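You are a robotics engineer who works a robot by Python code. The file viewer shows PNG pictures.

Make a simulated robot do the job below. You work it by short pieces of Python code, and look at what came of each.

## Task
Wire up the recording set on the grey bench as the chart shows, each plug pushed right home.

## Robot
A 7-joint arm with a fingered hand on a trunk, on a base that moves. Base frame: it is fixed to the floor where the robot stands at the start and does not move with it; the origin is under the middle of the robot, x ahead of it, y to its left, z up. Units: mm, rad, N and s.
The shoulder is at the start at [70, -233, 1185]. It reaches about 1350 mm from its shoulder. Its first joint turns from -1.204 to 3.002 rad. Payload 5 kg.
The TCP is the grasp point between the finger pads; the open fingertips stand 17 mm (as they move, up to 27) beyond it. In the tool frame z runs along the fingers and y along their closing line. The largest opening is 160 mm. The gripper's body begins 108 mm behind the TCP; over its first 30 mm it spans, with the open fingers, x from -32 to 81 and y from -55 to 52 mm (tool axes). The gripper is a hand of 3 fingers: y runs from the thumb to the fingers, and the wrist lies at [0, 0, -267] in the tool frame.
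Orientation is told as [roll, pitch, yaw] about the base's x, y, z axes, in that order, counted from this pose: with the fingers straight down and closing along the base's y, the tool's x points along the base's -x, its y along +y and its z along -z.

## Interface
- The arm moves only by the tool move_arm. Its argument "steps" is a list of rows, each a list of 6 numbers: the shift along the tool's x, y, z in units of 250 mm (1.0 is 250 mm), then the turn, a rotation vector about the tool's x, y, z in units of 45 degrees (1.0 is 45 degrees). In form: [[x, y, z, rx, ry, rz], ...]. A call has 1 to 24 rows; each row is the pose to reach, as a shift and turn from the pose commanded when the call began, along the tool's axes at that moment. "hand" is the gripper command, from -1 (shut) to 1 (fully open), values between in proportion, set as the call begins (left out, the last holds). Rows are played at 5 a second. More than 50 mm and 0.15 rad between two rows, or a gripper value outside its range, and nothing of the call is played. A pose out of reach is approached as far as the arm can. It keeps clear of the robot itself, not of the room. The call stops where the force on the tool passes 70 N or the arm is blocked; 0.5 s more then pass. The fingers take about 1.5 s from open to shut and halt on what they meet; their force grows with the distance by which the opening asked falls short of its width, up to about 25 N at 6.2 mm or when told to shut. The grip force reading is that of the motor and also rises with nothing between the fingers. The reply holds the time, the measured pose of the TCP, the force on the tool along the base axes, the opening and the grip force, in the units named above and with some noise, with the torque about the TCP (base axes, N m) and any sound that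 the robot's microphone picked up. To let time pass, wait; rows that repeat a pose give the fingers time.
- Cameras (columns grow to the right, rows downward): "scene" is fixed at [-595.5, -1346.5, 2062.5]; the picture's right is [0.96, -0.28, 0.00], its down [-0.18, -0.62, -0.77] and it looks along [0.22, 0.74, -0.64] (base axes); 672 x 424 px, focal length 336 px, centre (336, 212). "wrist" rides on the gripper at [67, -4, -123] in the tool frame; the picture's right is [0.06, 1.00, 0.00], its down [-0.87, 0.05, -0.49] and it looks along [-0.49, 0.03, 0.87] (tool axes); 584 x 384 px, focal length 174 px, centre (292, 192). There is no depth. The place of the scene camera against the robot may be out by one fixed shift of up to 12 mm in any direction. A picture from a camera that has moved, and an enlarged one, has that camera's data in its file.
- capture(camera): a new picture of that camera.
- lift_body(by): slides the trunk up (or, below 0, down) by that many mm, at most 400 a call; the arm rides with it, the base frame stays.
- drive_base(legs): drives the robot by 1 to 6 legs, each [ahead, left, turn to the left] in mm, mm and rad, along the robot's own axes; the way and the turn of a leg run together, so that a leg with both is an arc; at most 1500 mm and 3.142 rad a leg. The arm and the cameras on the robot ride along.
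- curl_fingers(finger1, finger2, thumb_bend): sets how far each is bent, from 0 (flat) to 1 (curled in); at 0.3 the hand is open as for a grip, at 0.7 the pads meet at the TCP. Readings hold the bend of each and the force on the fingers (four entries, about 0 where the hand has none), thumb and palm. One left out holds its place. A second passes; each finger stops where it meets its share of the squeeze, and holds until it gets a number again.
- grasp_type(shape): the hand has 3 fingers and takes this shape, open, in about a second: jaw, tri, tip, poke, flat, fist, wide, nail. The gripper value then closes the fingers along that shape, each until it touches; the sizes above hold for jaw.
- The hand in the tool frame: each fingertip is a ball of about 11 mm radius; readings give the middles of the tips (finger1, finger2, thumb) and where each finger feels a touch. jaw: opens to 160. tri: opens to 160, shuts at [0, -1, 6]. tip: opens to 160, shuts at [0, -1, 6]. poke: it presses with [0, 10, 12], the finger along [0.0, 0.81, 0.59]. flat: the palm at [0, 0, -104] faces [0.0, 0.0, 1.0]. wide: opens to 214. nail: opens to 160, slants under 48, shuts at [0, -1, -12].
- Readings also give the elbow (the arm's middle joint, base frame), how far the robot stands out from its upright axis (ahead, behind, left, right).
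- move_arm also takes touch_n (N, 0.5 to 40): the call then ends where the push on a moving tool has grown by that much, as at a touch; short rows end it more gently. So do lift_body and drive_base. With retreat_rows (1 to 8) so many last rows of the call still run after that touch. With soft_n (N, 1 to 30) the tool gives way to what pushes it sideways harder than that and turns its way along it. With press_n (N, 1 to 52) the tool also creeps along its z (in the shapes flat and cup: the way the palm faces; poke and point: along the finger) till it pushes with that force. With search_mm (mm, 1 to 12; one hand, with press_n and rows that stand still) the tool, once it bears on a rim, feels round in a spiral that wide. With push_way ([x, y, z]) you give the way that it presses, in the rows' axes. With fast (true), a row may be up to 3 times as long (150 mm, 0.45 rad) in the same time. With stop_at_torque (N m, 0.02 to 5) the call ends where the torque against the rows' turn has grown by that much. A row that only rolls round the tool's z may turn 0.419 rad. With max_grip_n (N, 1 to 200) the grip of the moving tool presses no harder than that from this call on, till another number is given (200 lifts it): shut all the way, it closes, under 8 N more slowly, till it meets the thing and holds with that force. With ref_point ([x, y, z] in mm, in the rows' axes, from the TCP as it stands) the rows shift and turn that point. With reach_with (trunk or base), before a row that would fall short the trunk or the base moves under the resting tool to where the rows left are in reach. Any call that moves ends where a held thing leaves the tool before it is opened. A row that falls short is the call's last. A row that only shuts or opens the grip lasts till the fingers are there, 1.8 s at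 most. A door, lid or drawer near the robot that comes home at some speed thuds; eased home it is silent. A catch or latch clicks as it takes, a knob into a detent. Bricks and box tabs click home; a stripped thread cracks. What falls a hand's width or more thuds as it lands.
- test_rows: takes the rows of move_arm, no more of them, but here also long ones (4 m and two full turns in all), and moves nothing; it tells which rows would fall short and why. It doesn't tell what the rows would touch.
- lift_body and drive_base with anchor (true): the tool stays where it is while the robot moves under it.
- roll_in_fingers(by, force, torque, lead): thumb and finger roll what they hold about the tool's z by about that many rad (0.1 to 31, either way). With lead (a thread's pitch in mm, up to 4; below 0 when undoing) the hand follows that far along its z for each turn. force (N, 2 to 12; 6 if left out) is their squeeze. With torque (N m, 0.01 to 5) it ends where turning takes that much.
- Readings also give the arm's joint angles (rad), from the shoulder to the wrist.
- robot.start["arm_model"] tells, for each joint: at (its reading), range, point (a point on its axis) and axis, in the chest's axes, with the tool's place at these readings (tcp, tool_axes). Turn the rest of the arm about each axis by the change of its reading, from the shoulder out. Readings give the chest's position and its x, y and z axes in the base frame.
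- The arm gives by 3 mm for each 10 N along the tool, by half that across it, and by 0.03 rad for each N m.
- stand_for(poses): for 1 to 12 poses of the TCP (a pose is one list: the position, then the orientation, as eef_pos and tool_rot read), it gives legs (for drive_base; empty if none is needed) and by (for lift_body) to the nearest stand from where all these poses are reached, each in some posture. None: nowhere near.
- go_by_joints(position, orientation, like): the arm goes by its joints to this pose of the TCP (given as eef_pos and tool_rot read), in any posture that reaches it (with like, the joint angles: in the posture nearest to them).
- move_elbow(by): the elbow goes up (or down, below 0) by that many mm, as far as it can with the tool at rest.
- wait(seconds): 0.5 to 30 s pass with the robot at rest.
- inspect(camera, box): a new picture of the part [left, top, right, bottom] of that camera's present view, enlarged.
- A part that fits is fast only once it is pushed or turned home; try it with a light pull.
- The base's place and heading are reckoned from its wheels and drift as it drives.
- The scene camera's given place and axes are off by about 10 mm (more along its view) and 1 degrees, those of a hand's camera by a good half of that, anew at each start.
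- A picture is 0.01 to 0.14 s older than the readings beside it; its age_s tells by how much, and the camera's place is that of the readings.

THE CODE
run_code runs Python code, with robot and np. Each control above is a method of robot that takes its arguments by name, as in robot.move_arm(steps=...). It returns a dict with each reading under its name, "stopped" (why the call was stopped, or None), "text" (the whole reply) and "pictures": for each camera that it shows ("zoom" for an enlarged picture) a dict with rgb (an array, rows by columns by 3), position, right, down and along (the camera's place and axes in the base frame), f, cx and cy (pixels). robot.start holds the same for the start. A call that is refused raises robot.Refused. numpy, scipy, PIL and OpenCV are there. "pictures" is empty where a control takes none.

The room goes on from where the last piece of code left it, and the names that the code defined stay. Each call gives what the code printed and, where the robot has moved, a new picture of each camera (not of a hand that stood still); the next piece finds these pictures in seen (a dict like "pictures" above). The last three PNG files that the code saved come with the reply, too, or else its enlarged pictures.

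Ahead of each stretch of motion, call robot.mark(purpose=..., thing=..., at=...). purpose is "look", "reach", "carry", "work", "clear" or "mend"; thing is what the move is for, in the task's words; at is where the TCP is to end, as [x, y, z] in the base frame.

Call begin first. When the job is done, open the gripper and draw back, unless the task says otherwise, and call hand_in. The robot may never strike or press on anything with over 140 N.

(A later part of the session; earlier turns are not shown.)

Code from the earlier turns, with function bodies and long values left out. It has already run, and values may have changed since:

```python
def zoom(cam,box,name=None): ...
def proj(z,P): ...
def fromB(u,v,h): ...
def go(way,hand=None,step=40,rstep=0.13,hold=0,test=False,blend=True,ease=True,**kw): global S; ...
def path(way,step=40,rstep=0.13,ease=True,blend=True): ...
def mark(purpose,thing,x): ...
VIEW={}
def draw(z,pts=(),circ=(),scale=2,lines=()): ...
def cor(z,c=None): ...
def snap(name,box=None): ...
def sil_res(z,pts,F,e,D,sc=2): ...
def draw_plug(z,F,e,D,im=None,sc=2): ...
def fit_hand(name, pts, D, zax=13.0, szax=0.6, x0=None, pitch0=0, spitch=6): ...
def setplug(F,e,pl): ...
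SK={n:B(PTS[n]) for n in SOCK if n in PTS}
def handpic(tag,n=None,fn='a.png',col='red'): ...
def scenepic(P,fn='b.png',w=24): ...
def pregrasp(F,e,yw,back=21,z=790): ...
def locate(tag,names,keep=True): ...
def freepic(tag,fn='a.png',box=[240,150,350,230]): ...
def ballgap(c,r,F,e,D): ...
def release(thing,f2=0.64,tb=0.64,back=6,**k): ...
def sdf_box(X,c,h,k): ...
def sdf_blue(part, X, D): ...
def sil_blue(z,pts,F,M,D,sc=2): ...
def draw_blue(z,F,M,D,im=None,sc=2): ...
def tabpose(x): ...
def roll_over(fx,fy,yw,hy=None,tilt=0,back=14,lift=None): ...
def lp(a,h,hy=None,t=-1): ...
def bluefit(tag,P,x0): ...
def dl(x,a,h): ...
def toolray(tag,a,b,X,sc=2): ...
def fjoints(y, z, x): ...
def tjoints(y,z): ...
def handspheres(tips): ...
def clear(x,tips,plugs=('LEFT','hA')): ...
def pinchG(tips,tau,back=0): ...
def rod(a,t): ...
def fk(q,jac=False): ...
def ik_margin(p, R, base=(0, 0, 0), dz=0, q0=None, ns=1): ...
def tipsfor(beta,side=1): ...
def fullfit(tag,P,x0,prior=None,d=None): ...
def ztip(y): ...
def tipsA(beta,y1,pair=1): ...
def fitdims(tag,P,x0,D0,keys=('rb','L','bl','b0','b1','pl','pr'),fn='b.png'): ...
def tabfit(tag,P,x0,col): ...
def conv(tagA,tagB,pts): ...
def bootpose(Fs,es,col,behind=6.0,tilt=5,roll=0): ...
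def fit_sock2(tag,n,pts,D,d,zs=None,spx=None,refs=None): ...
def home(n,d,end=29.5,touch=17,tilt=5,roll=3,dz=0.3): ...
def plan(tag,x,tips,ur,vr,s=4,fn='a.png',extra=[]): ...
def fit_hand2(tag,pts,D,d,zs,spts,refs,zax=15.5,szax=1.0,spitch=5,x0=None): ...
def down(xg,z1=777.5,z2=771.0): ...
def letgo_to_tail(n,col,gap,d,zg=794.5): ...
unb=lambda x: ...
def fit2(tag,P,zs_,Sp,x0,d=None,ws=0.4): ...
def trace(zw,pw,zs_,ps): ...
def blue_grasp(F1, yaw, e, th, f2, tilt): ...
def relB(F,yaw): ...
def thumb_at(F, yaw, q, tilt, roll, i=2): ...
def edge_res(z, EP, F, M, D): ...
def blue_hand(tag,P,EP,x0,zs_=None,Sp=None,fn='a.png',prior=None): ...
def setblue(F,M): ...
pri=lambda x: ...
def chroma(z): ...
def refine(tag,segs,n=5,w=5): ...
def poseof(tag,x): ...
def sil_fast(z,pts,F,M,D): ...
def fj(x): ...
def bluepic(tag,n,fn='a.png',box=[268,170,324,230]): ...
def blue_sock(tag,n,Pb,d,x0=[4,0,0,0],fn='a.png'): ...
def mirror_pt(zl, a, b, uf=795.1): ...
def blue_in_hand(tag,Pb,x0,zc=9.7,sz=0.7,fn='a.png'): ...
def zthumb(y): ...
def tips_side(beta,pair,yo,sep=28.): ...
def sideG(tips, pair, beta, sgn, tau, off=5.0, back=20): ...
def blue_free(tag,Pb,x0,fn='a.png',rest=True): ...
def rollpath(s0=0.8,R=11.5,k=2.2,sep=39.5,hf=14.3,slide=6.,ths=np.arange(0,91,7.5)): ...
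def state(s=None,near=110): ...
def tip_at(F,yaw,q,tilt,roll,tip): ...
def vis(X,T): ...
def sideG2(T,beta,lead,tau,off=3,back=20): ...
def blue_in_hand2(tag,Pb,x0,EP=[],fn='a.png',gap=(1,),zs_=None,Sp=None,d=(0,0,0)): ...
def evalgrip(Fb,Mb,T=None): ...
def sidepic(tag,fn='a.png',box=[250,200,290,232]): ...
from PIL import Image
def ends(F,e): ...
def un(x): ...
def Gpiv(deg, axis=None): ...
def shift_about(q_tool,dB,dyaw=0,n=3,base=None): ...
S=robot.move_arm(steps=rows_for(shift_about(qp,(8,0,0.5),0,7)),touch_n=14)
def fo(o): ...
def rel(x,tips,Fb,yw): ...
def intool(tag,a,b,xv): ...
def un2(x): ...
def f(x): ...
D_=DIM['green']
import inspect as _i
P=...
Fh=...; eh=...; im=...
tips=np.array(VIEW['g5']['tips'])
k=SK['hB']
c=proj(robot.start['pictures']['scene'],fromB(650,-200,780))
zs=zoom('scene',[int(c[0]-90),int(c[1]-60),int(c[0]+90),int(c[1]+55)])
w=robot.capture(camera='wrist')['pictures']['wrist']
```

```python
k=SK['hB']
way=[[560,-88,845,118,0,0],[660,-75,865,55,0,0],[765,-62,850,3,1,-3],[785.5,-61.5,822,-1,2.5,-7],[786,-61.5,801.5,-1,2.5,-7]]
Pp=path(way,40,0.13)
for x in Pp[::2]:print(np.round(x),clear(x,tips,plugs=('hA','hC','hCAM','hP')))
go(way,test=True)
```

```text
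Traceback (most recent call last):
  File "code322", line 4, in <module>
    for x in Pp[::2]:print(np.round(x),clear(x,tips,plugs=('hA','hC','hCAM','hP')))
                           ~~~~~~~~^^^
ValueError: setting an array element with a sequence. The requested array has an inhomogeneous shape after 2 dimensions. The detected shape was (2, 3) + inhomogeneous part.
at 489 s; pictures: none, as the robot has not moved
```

```python
W_=np.array([state()]+way,float)
for a,b in zip(W_[:-1],W_[1:]):
    for t in (0.33,0.66,1):
        x=a+(b-a)*t;print(np.round(x),clear(x,tips,plugs=('hA','hC','hCAM','hP')))
go(way,test=True)
```

```text
[542. -88. 807. 129.   0.  -0.] {'table': (46.5, 'f10'), 'box': (166.3, 'cam'), 'hA': (166.6, 'th2'), 'hC': (153.4, 'cam'), 'hCAM': (185.9, 'th1'), 'hP': (157.6, 'cam'), 'chart': (163.5, 'cam')}
[551. -88. 826. 123.   0.  -0.] {'table': (65.4, 'f20'), 'box': (173.6, 'cam'), 'chart': (165.1, 'cam'), 'hA': (165.6, 'th1'), 'hC': (155.4, 'th0'), 'hCAM': (185.9, 'th2'), 'hP': (162.6, 'th0')}
[560. -88. 845. 118.   0.   0.] {'table': (84.8, 'f20'), 'box': (183.4, 'cam'), 'chart': (167.5, 'cam'), 'hA': (167.5, 'th1'), 'hC': (154.1, 'th0'), 'hCAM': (188.5, 'th2'), 'hP': (160.3, 'th0')}
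[593. -84. 852.  97.   0.   0.] {'table': (91.4, 'f20'), 'box': (157.5, 'th2'), 'chart': (160.0, 'th1'), 'hA': (149.7, 'th2'), 'hC': (135.5, 'th1'), 'hCAM': (175.3, 'th1'), 'hP': (142.3, 'th0')}
[626. -79. 858.  76.   0.   0.] {'table': (98.0, 'f20'), 'box': (133.9, 'th1'), 'chart': (133.9, 'th1'), 'hA': (141.8, 'th2'), 'hC': (119.8, 'th1'), 'hCAM': (171.4, 'th1'), 'hP': (128.4, 'th0')}
[660. -75. 865.  55.   0.   0.] {'table': (104.8, 'f20'), 'box': (117.2, 'th1'), 'chart': (112.3, 'th1'), 'hA': (139.8, 'th1'), 'hC': (107.7, 'th0'), 'hCAM': (172.9, 'th1'), 'hP': (117.9, 'th0')}
[695. -71. 860.  38.   0.  -1.] {'table': (98.8, 'f10'), 'box': (97.1, 'th2'), 'chart': (88.6, 'th1'), 'hA': (115.1, 'f20'), 'hC': (85.9, 'th0'), 'hCAM': (147.4, 'f20'), 'hP': (102.0, 'th0')}
[729. -66. 855.  21.   1.  -2.] {'table': (92.2, 'f10'), 'box': (79.1, 'th1'), 'chart': (66.4, 'th1'), 'hA': (83.5, 'f20'), 'hC': (66.4, 'th0'), 'hCAM': (117.7, 'f20'), 'hP': (91.2, 'th0')}
[765. -62. 850.   3.   1.  -3.] {'table': (85.5, 'f10'), 'box': (56.2, 'th0'), 'chart': (43.8, 'th1'), 'hA': (54.2, 'f20'), 'hC': (54.3, 'th0'), 'hCAM': (89.3, 'f20'), 'hP': (89.1, 'th0')}
[772. -62. 841.   2.   1.  -4.] {'table': (74.0, 'f10'), 'box': (46.5, 'th0'), 'chart': (35.9, 'th1'), 'hA': (44.2, 'f20'), 'hC': (45.9, 'th0'), 'hCAM': (79.8, 'f21'), 'hP': (84.1, 'th0')}
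[779. -62. 832.   0.   2.  -6.] {'table': (62.5, 'f10'), 'box': (36.7, 'th0'), 'hA': (35.1, 'f20'), 'hC': (38.7, 'th0'), 'hCAM': (70.1, 'f20'), 'hP': (80.3, 'th0'), 'chart': (27.9, 'th1')}
[786. -62. 822.  -1.   2.  -7.] {'table': (50.7, 'f10'), 'box': (26.4, 'th1'), 'hA': (25.2, 'f20'), 'hC': (32.7, 'th0'), 'hCAM': (61.1, 'f20'), 'hP': (77.2, 'th0'), 'chart': (19.6, 'th1')}
[786. -62. 815.  -1.   2.  -7.] {'table': (43.9, 'f10'), 'box': (22.3, 'th1'), 'hA': (20.2, 'f20'), 'hC': (29.0, 'th0'), 'hCAM': (57.8, 'f20'), 'hP': (74.5, 'th0'), 'chart': (17.0, 'th1')}
[786. -62. 808.  -1.   2.  -7.] {'table': (37.1, 'f10'), 'box': (17.9, 'th1'), 'hA': (15.3, 'f20'), 'hC': (25.9, 'th0'), 'hCAM': (55.0, 'f21'), 'hP': (70.8, 'th1'), 'chart': (14.5, 'th2')}
[786. -62. 802.  -1.   2.  -7.] {'table': (30.2, 'f10'), 'box': (13.8, 'th1'), 'hA': (10.8, 'f20'), 'hC': (23.1, 'th0'), 'hCAM': (51.9, 'f21'), 'hP': (66.6, 'th1'), 'chart': (11.8, 'th2')}
21 every row is in reach
fingertips at the last pose, as now bent (base frame): [[638.0, -217.0, 801.0], [699.0, -283.0, 809.0], [691.0, -302.0, 813.0]]
at 489 s; pictures: scene, wrist
```

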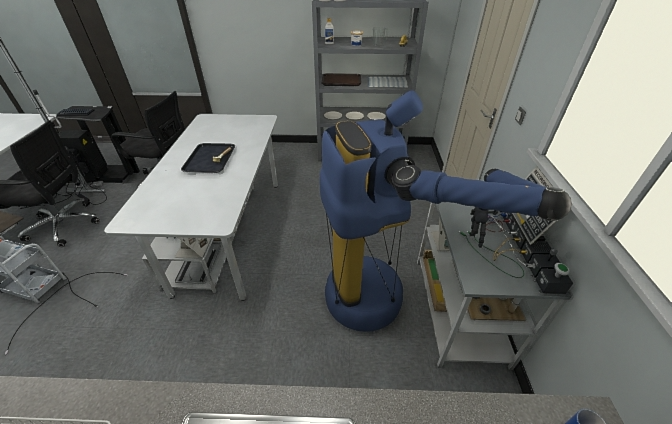

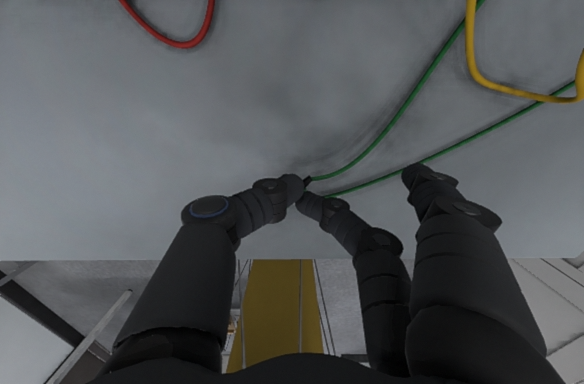

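```python
mark('carry','green plug',[k[0],k[1],k[2],0,2.5,-7])
go(way,hold=2)
print(S['text'][-900:])
d=locate('g6',['hA','hC','hCAM'],keep=False)
handpic('g6z','hB',fn='a.png',col='green')
zs=scenepic([770,-61,801],'b.png',w=26)
```

```text
t 493.8 | state [786.88 -62.84 801.62  -1.25   2.75  -7.06] | F [ 0.19 -0.25  0.3 ] T [ 0.01 -0.03 -0.03] | ff [0.0, 10.2, 0.1, 0.0, 9.4, 0.0] tips [[15.1, 95.2, 5.1], [-14.6, 10.1, 4.7], [-0.1, -4.9, 3.4]] bend [0.27, 0.7, 0.7]
   > mean force: [0.35, -0.11, -0.08]
   > touch: [-, [-8.6, 7.1, 16.0], [-4.1, -1.3, 11.6]]
t: 493.8
eef_pos: [688.7, -298.1, 815.2]
tool_rot: [-0.113, 0.055, 0.399]
wrist_force: [0.1, -0.3, 0.3]
mean force: [0.35, -0.11, -0.08]
ft_torque: [0.0, -0.03, -0.03]
width: 85.8
gripper_force: 9.9
shape: fingers
bend: [0.27, 0.7, 0.7]
finger forces: [0.0, 10.2, 0.1, 0.0, 9.4, 0.0]
fingertips: [[15.1, 95.2, 5.1], [-14.6, 10.1, 4.7], [-0.1, -4.9, 3.4]]
touch: [-, [-8.6, 7.1, 16.0], [-4.1, -1.3, 11.6]]
joint angles: [1.963, 0.735, -2.161, 1.997, -1.29, 0.089, 0.789]
elbow: [481.3, -586.5, 1337.9]
joints allow a turn about the tool's z of: [2.269, -3.84]
trunk travel left (down, up): [-580.0, 360.0]
robot x, y, heading: [0.0, -1.7, -0.001]
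stands out: [750.0, 280.0, 280.0, 688.0]
chest position: [4.7, -5.6, 1189.1]
chest axes: [[1.0, 0.0, -0.0042], [0.0, 1.0, 0.0043], [0.0042, -0.0043, 1.0]]
   hA offset v,z [ 1.11 -1.41] cover 0.78
   hC offset v,z [ 0.05 -1.41] cover 0.69
   hCAM offset v,z [ 1.4 -1.1] cover 0.69
pose correction [ 0.8  -0.24  0.11] res(sig) [-0.34  0.1  -0.    0.31 -0.06 -0.25] => ref [787.67 -63.09 801.73]
at 494 s; pictures: scene, wrist, a.png, b.png
```

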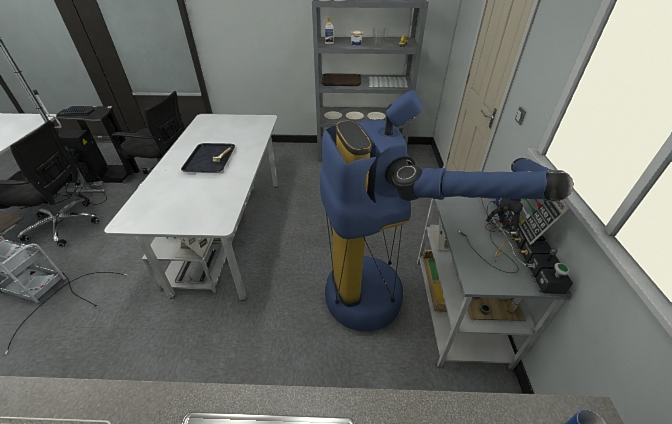

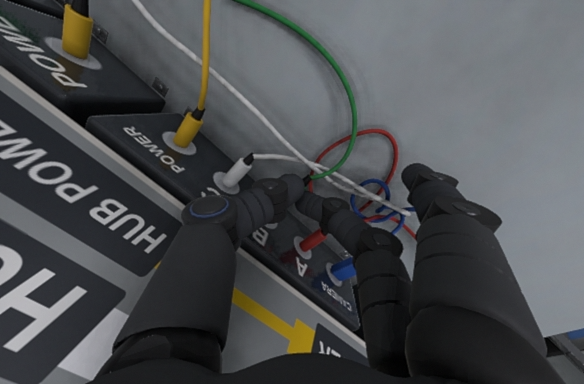

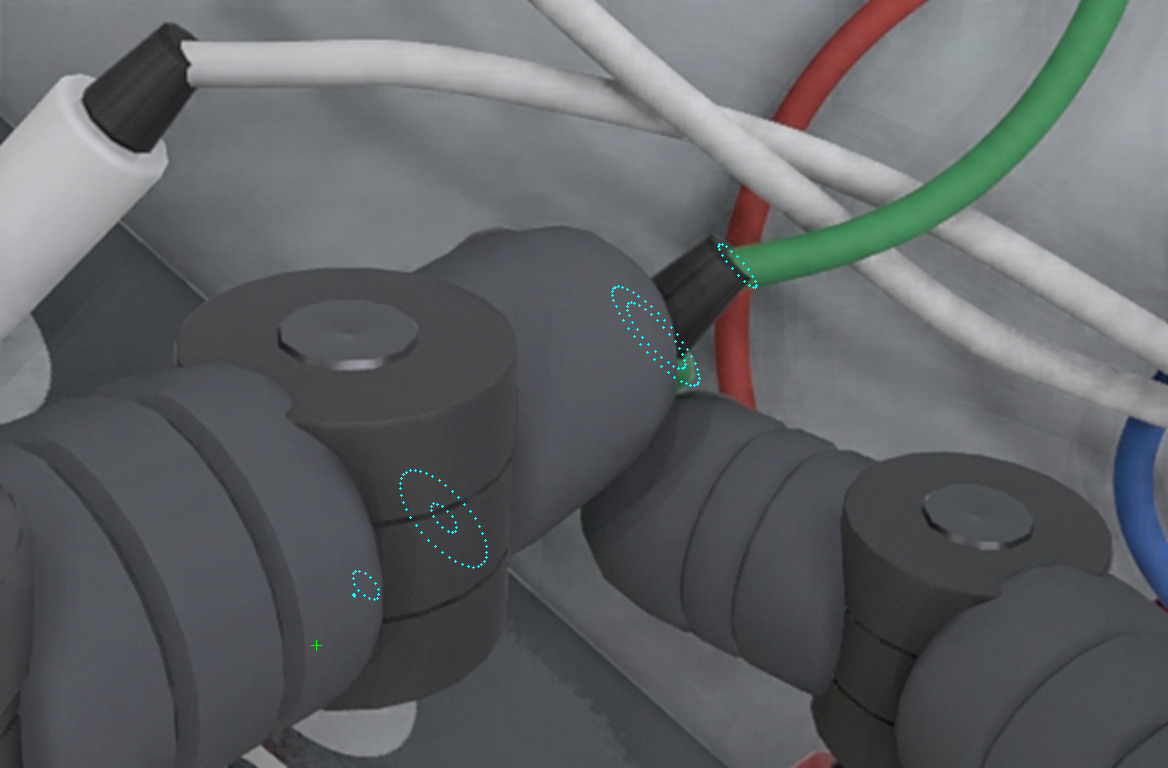

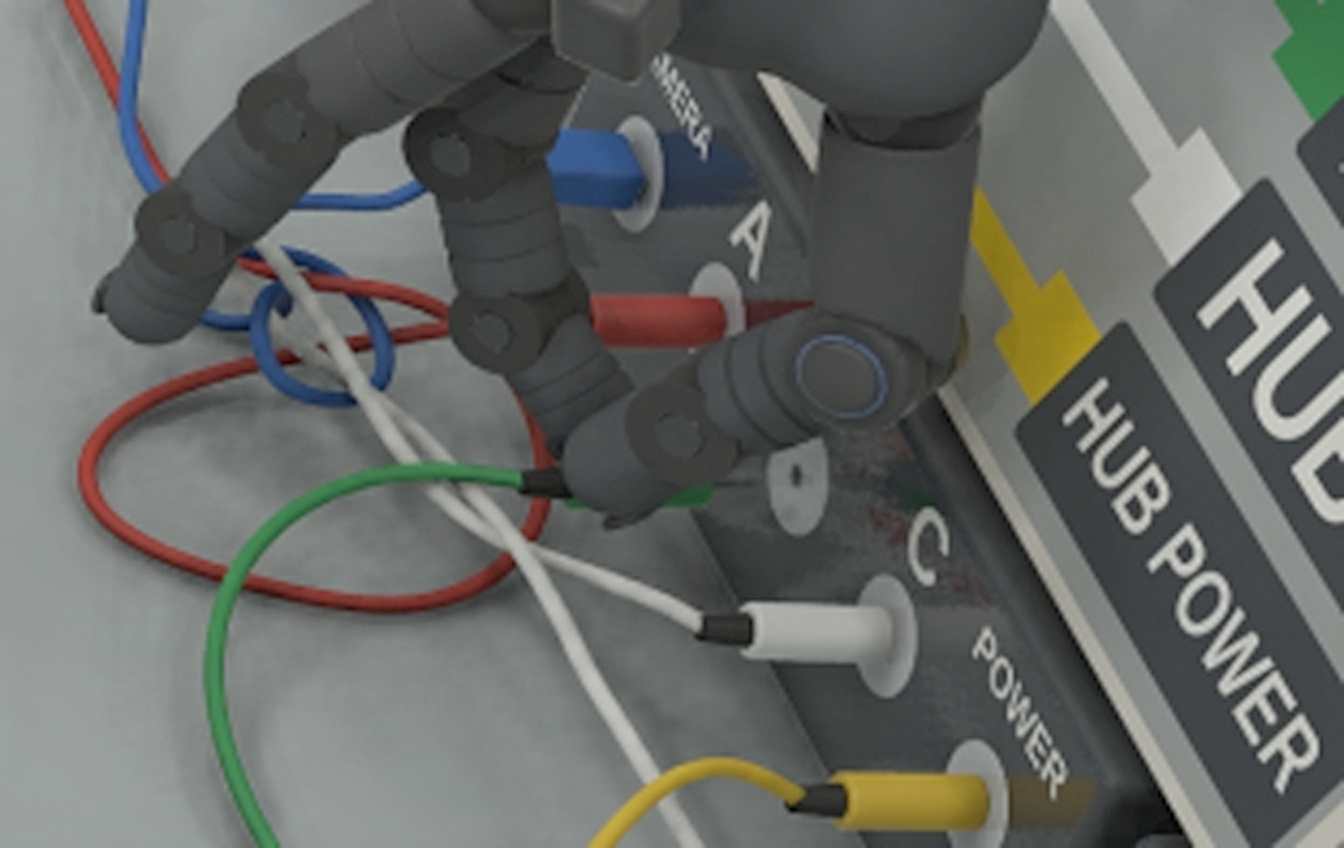

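```python
z=cor(snap('g7',[290,168,320,196]));p,R=z['pose']
Image.fromarray(draw_plug(z,p+R@Fh,R@eh,D_)).save('a.png')
off=np.array([797,475])/2-proj(zs,fromB(*SK['hB']));print(off)
zs2=dict(zs,cx=zs['cx']+off[0],cy=zs['cy']+off[1],position=np.array(zs['position']))
im=draw_plug(zs2,p+R@Fh+fromB(*d),R@eh,D_)
Image.fromarray(im[400:580,480:860]).resize((1520,720),Image.BICUBIC).save('b.png')
im=draw(zs2,scale=2)
a=im[400:580,480:860].astype(float);a=np.clip((a-40)*2.2,0,255).astype(np.uint8)
Image.fromarray(a).resize((1520,720),Image.BICUBIC).save('c.png')
```

```text
[-6.55 -6.7 ]
at 494 s; pictures: a.png, b.png, c.png
```

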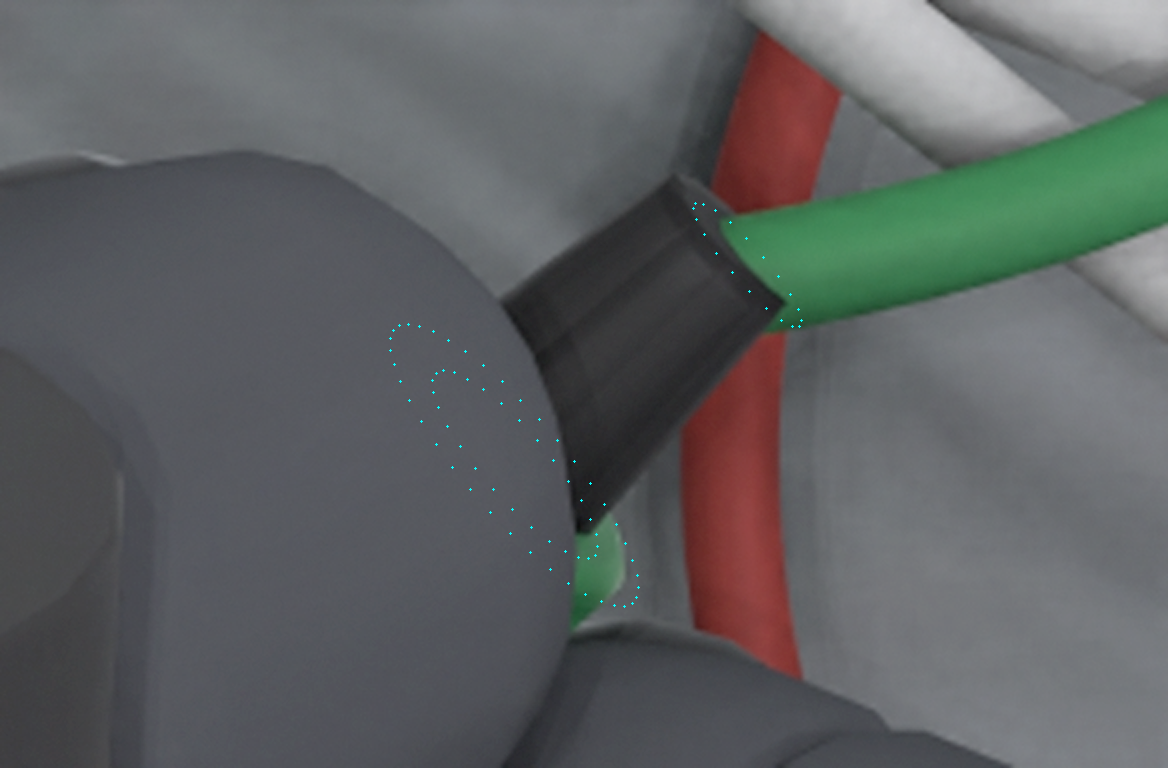

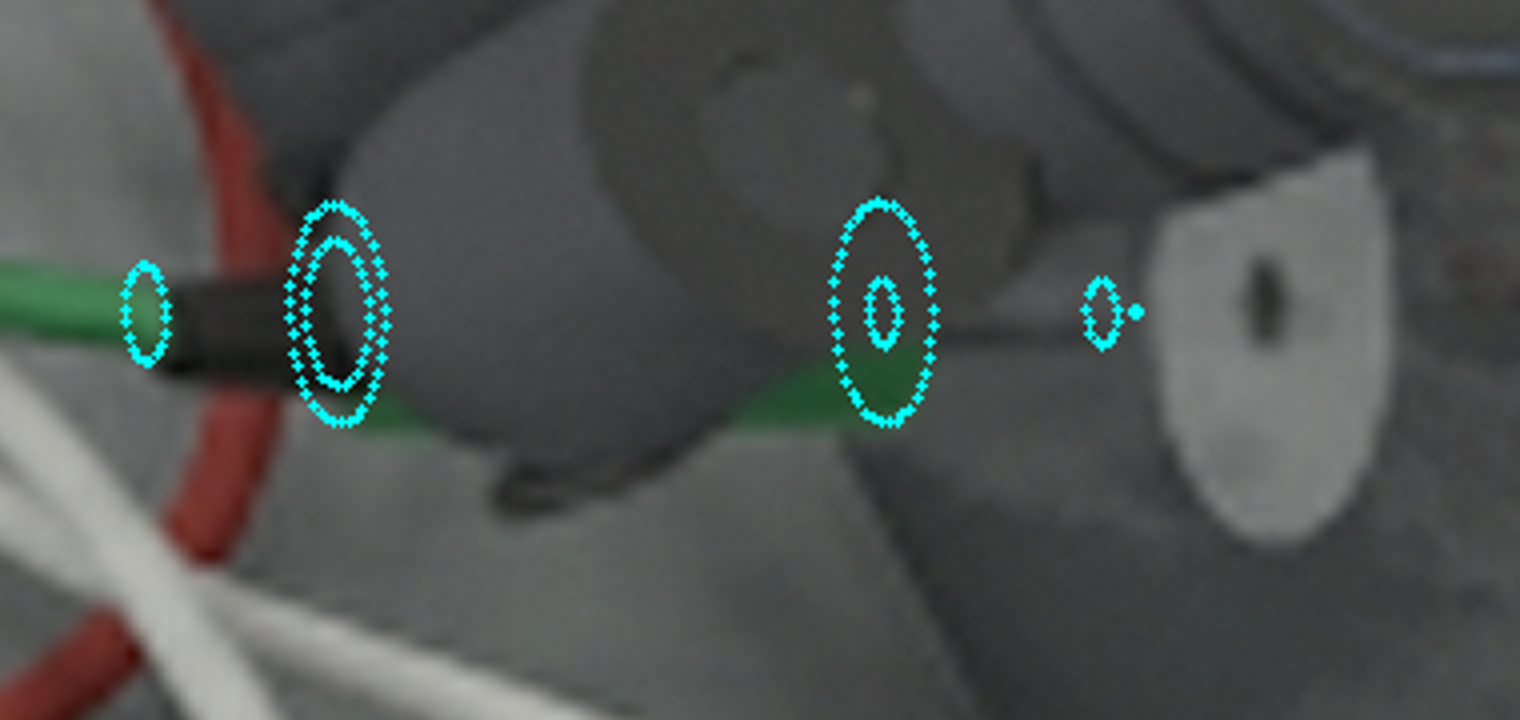

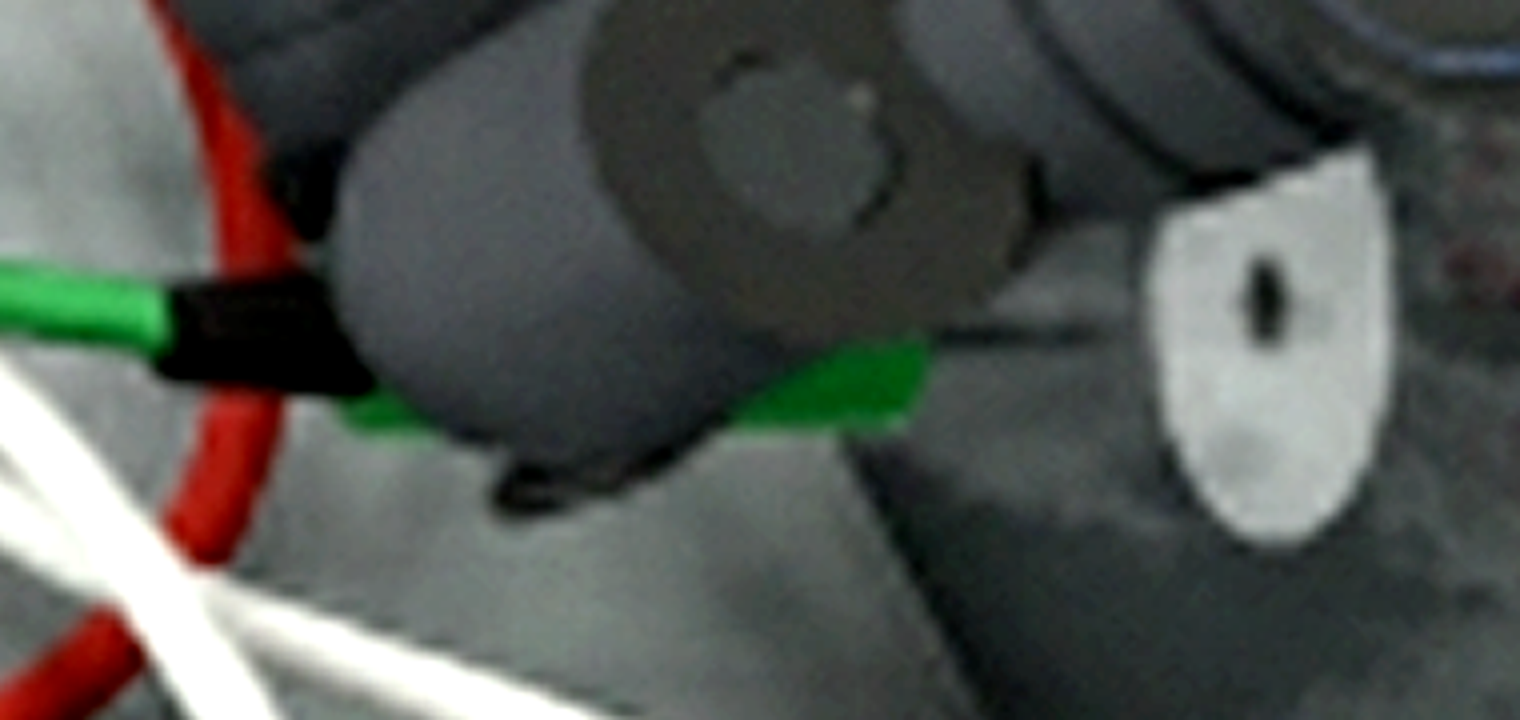

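```python
P={'boot':[(680,173),(595,236),(505,300),(786,304),(710,392),(640,475),(592,528)],'body':[(612,515),(625,560),(620,590)]}
cv_=lambda L:[(480+x/4,400+y/4) for x,y in L]
sp={'boot':cv_([(185,285),(300,273),(170,378),(260,388),(355,396)]),'body':cv_([(370,433),(410,433),(760,428),(880,427),(932,350)])}
Fh,eh,im1,im2=fit_hand2('g7',P,D_,d,zs,sp,{'hB':(796.5,475.5)},zax=14.6,szax=0.6,spitch=3,x0=[-23.5,-13.3,14.3,42,0.5])
Image.fromarray(im1).save('a.png');Image.fromarray(im2[400:580,480:860]).resize((1520,720),Image.BICUBIC).save('b.png')
```

```text
scene offset spread [array([0., 0.])]
front [-23.64 -13.03  14.76] skew,pitch [41.06  1.36] sd [0.51 0.34 0.65 1.06 1.32] tip [-33.51 -21.63  14.44] res [ 1.1  0.3 -0.   0.6  0.3  0.3 -0.3  0.3  0.3  1.2 -1.  -1.8 -0.8 -0.7
  1.1 -0.4 -0.3  0.2  1.   2.2  1.   0.5]
at 494 s; pictures: a.png, b.png
```

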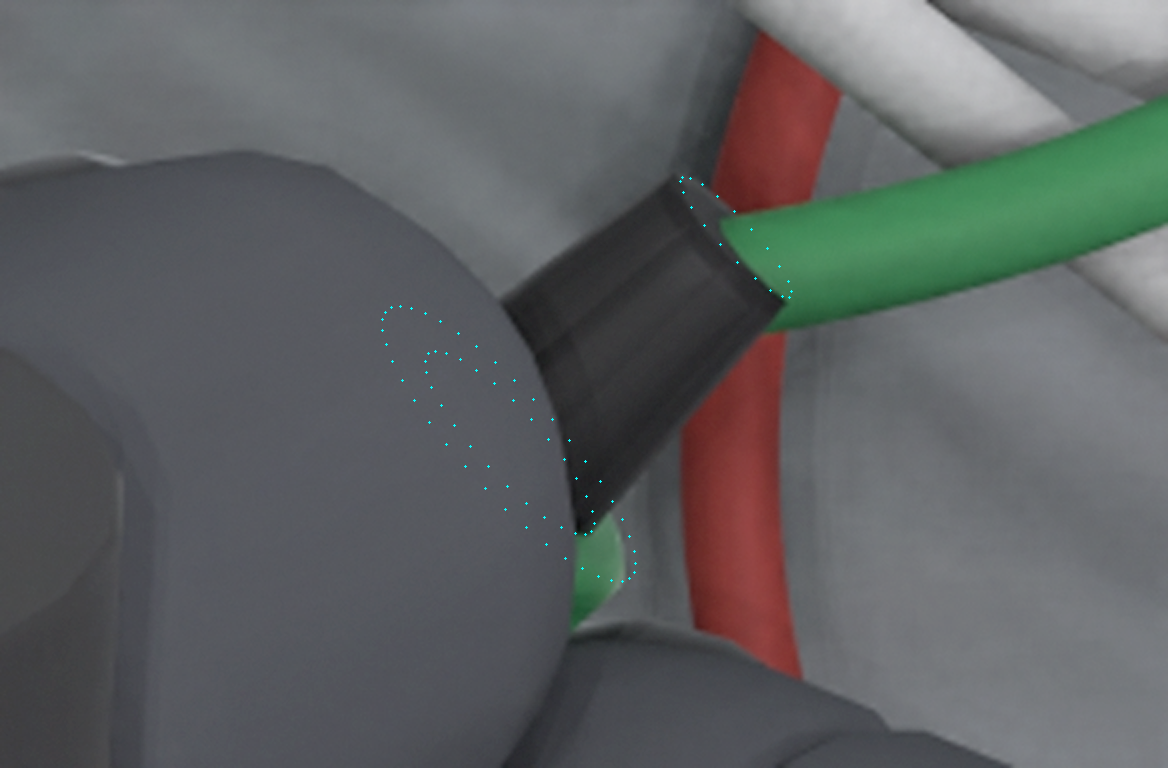

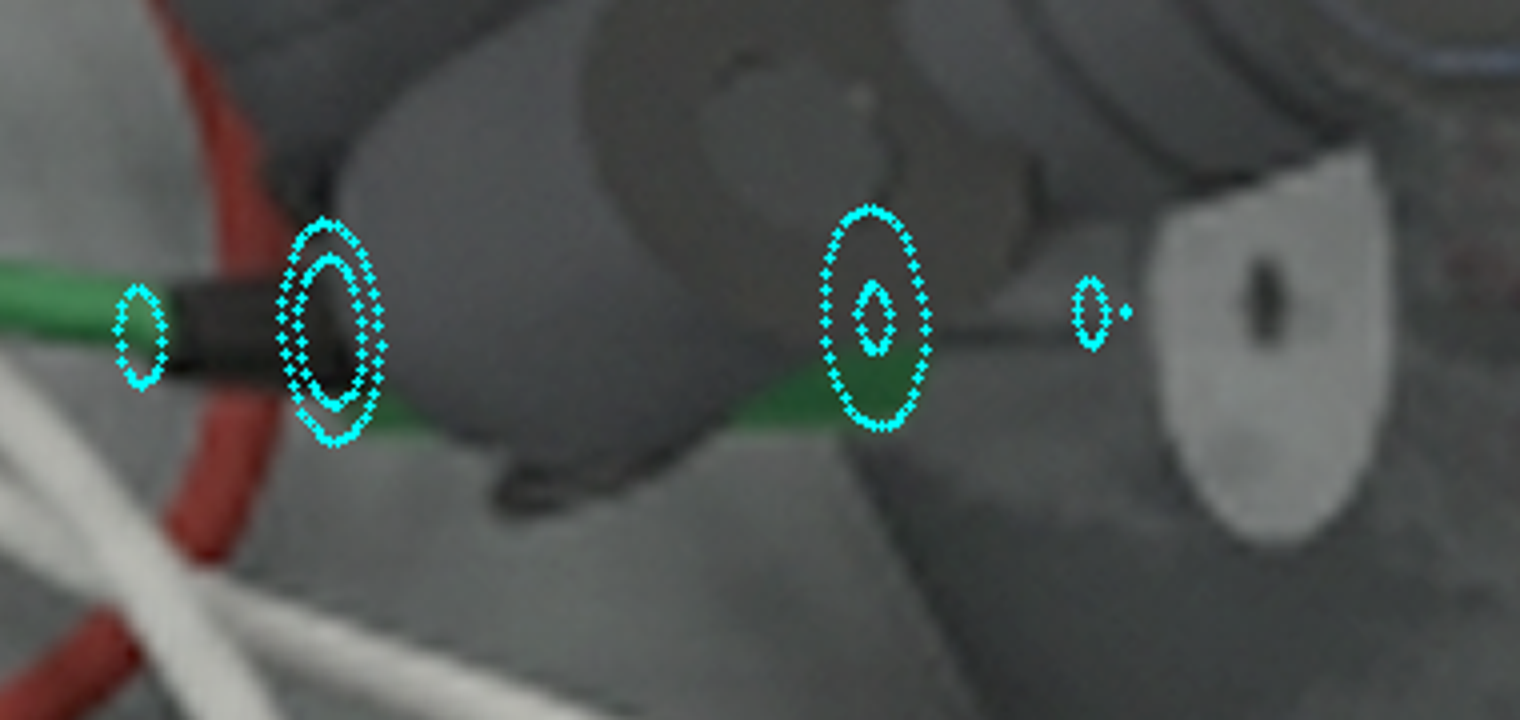

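```python
setplug(Fh,eh,13.1);print(state()[:3]+d,state()[3:])
x=[k[0]-3-d[0],k[1]-d[1],k[2]-d[2],-1.5,3,-8]
print(clear([k[0]+6,k[1],k[2],-1.5,3,-8],tips,plugs=('hA','hC')))
mark('work','green plug',[k[0]+6,k[1],k[2],0,3,-8])
go([x],step=4,ease=False,hold=2,touch_n=3)
d=locate('g8',['hA','hC','hCAM'],keep=False)
zs=scenepic([770,-61,801],'b.png',w=26)
z=cor(VIEW['g8']);p,R=z['pose']
zs2=dict(zs,cx=zs['cx']+off[0],cy=zs['cy']+off[1],position=np.array(zs['position']))
im=draw_plug(zs2,p+R@Fh+fromB(*d),R@eh,D_)
Image.fromarray(im[400:580,480:860]).resize((1520,720),Image.BICUBIC).save('b.png')
im=draw(zs2,scale=2)
a=im[400:580,480:860].astype(float);a=np.clip((a-40)*2.2,0,255).astype(np.uint8)
Image.fromarray(a).resize((1520,720),Image.BICUBIC).save('c.png')
```

```text
G tip [-33.51 -21.63  14.44] skew 41.055648191474056 pitch 1.3583163633673137
[787.52 -62.55 801.36] [ 0.07  3.31 -7.11]
{'table': (29.5, 'f10'), 'box': (2.5, 'th1'), 'hA': (6.4, 'f21'), 'hC': (24.0, 'th0'), 'chart': (-1.6, 'th1')}
t 495.1 | state [794.23 -59.13 800.53  -1.01   2.72  -7.76] | F [ 0.1   0.66 -1.  ] T [-0.01 -0.    0.02] | ff [0.1, 10.1, 0.0, 0.1, 9.5, 0.0] tips [[15.1, 95.2, 5.1], [-14.6, 10.1, 4.7], [-0.1, -4.9, 3.4]] bend [0.27, 0.7, 0.7]
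   > mean force: [-0.04, 0.09, 0.56]
   > touch: [-, [-8.8, 6.7, 16.0], [-4.1, -1.0, 10.8]]
   hA offset v,z [0.07 0.77] cover 0.86
   hC offset v,z [0.5  0.97] cover 0.81
   hCAM offset v,z [-0.35  1.05] cover 0.75
pose correction [-0.41 -0.38 -0.25] res(sig) [-0.17  0.12  0.02 -0.22  0.19 -0.19] => ref [793.82 -59.5  800.27]
at 495 s; pictures: scene, wrist, b.png, c.png
```

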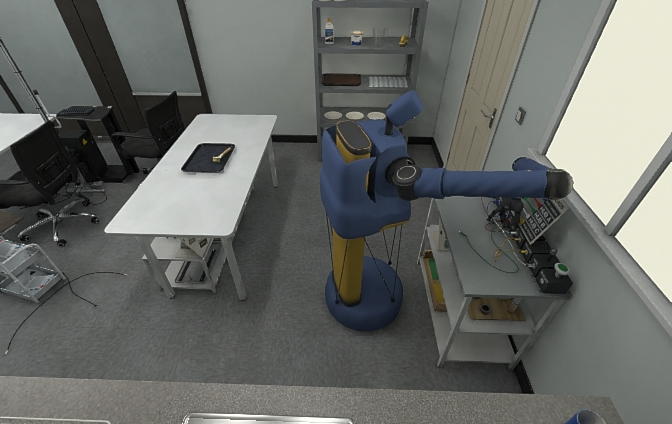

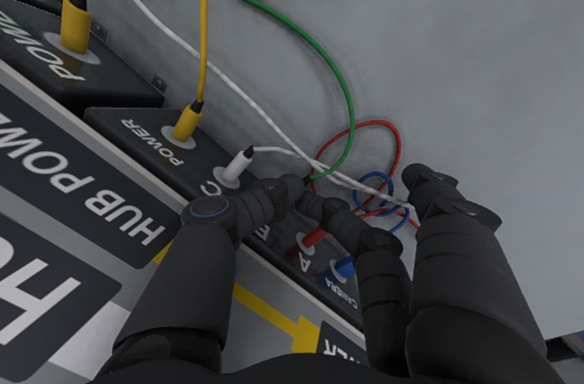

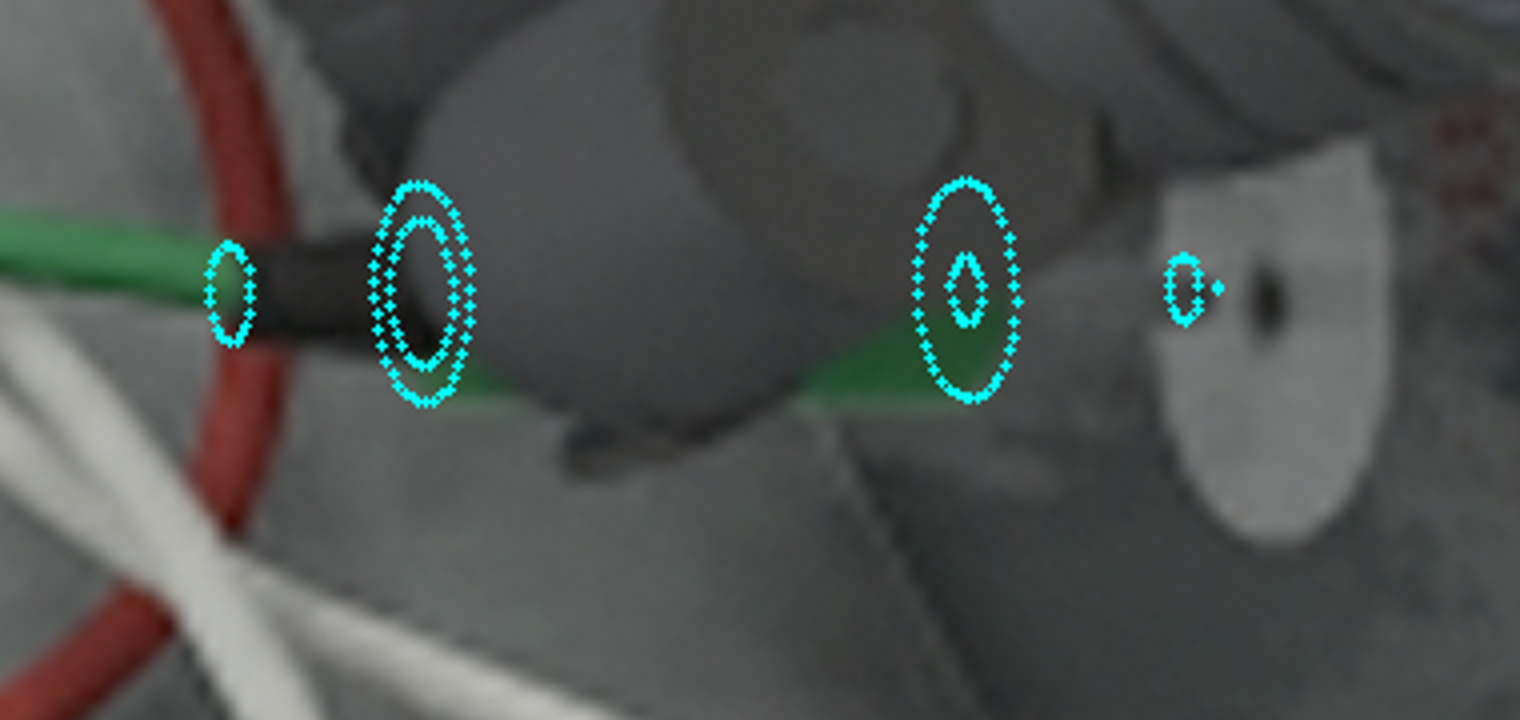

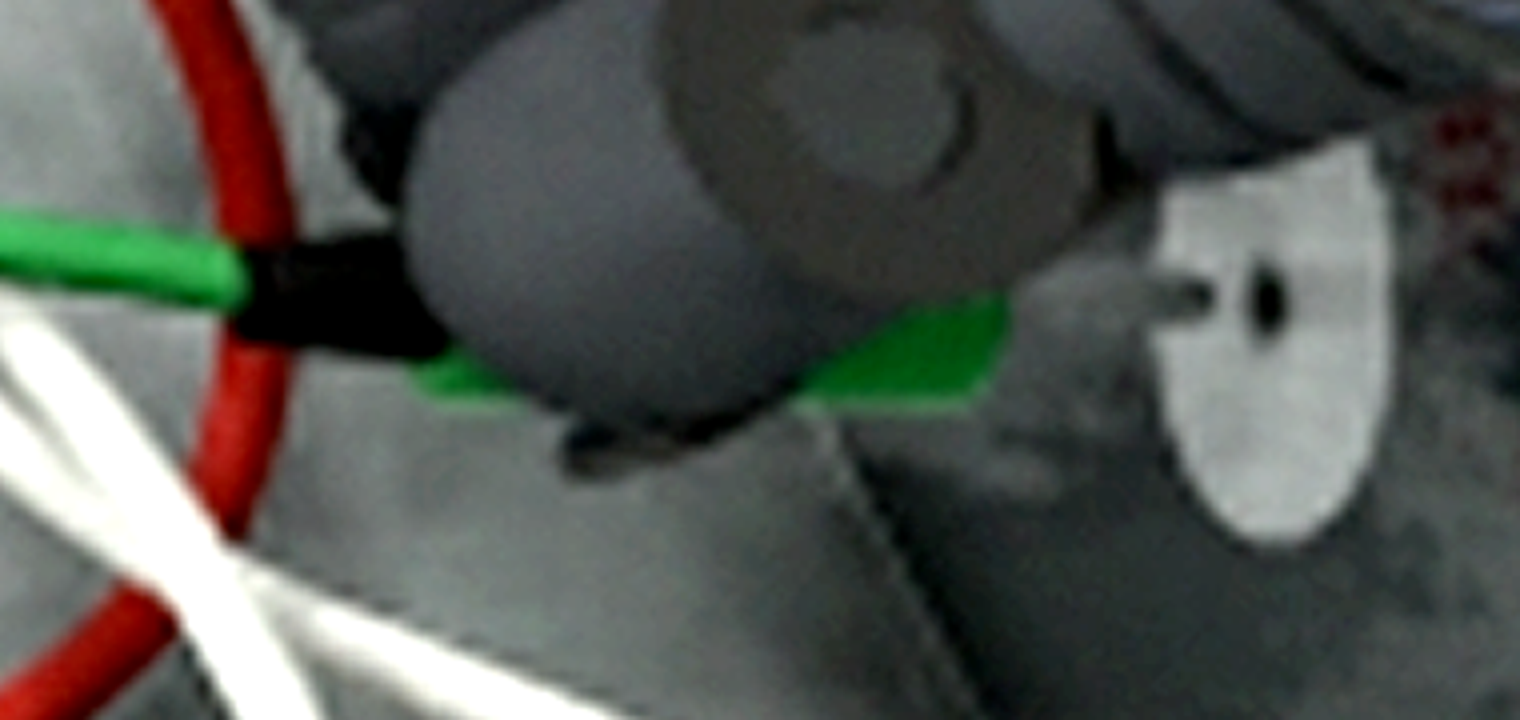

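```python
x0_=state()
w=[[x0_[0]-0.3,k[1]-d[1]+0.3,k[2]-d[2]-0.1,x0_[3],x0_[4],x0_[5]],[k[0]+5-d[0],k[1]-d[1]+0.3,k[2]-d[2]-0.1,x0_[3],x0_[4],x0_[5]]]
go(w,step=1.0,ease=False,blend=False,touch_n=3.2)
print(S['stopped'])
d=locate('g9',['hA','hC','hCAM'],keep=False)
def sview(tag,P,off,crop,w=26,mag=4):
    zs=scenepic(P,'b.png',w=w)
    z=cor(VIEW[tag]);p,R=z['pose']
    zs2=dict(zs,cx=zs['cx']+off[0],cy=zs['cy']+off[1],position=np.array(zs['position']))
    im=draw_plug(zs2,p+R@Fh+fromB(*d),R@eh,D_)
    a,b,c,e=crop
    Image.fromarray(im[b:e,a:c]).resize(((c-a)*mag,(e-b)*mag),Image.BICUBIC).save('b.png')
    im=draw(zs2,scale=2);q=np.clip((im[b:e,a:c].astype(float)-40)*2.2,0,255).astype(np.uint8)
    Image.fromarray(q).resize(((c-a)*mag,(e-b)*mag),Image.BICUBIC).save('c.png');return zs
z=cor(snap('g9z',[290,168,320,196]));p,R=z['pose']
Image.fromarray(draw_plug(z,p+R@Fh,R@eh,D_)).save('a.png')
zs=sview('g9',[770,-61,801],off,(480,400,860,580))
```

```text
t 497.7 | state [799.55 -62.41 802.    -1.09   2.63  -7.72] | F [-1.8  -0.91 -0.2 ] T [0.02 0.01 0.01] | ff [0.0, 11.2, 0.0, 0.0, 11.3, 0.0] tips [[15.1, 95.2, 5.1], [-14.6, 10.1, 4.7], [-0.1, -4.9, 3.4]] bend [0.27, 0.7, 0.7]
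   > touch: [-, [-9.2, 7.0, 15.7], [-3.7, -2.1, 12.1]]
   > stopped in row 9: the force on the tool changed by as much as was asked; the commanded pose now lies on the row's line, as far along as the tool got
stopped in row 9: the force on the tool changed by as much as was asked; the commanded pose now lies on the row's line, as far along as the tool got
   hA offset v,z [-0.85  0.97] cover 0.86
   hC offset v,z [-0.71  0.94] cover 0.81
   hCAM offset v,z [-1.28  1.38] cover 0.75
pose correction [-0.27  0.64 -0.57] res(sig) [-0.13 -0.    0.22  0.39  0.25 -0.48] => ref [799.28 -61.77 801.43]
at 498 s; pictures: scene, wrist, a.png, b.png, c.png
```

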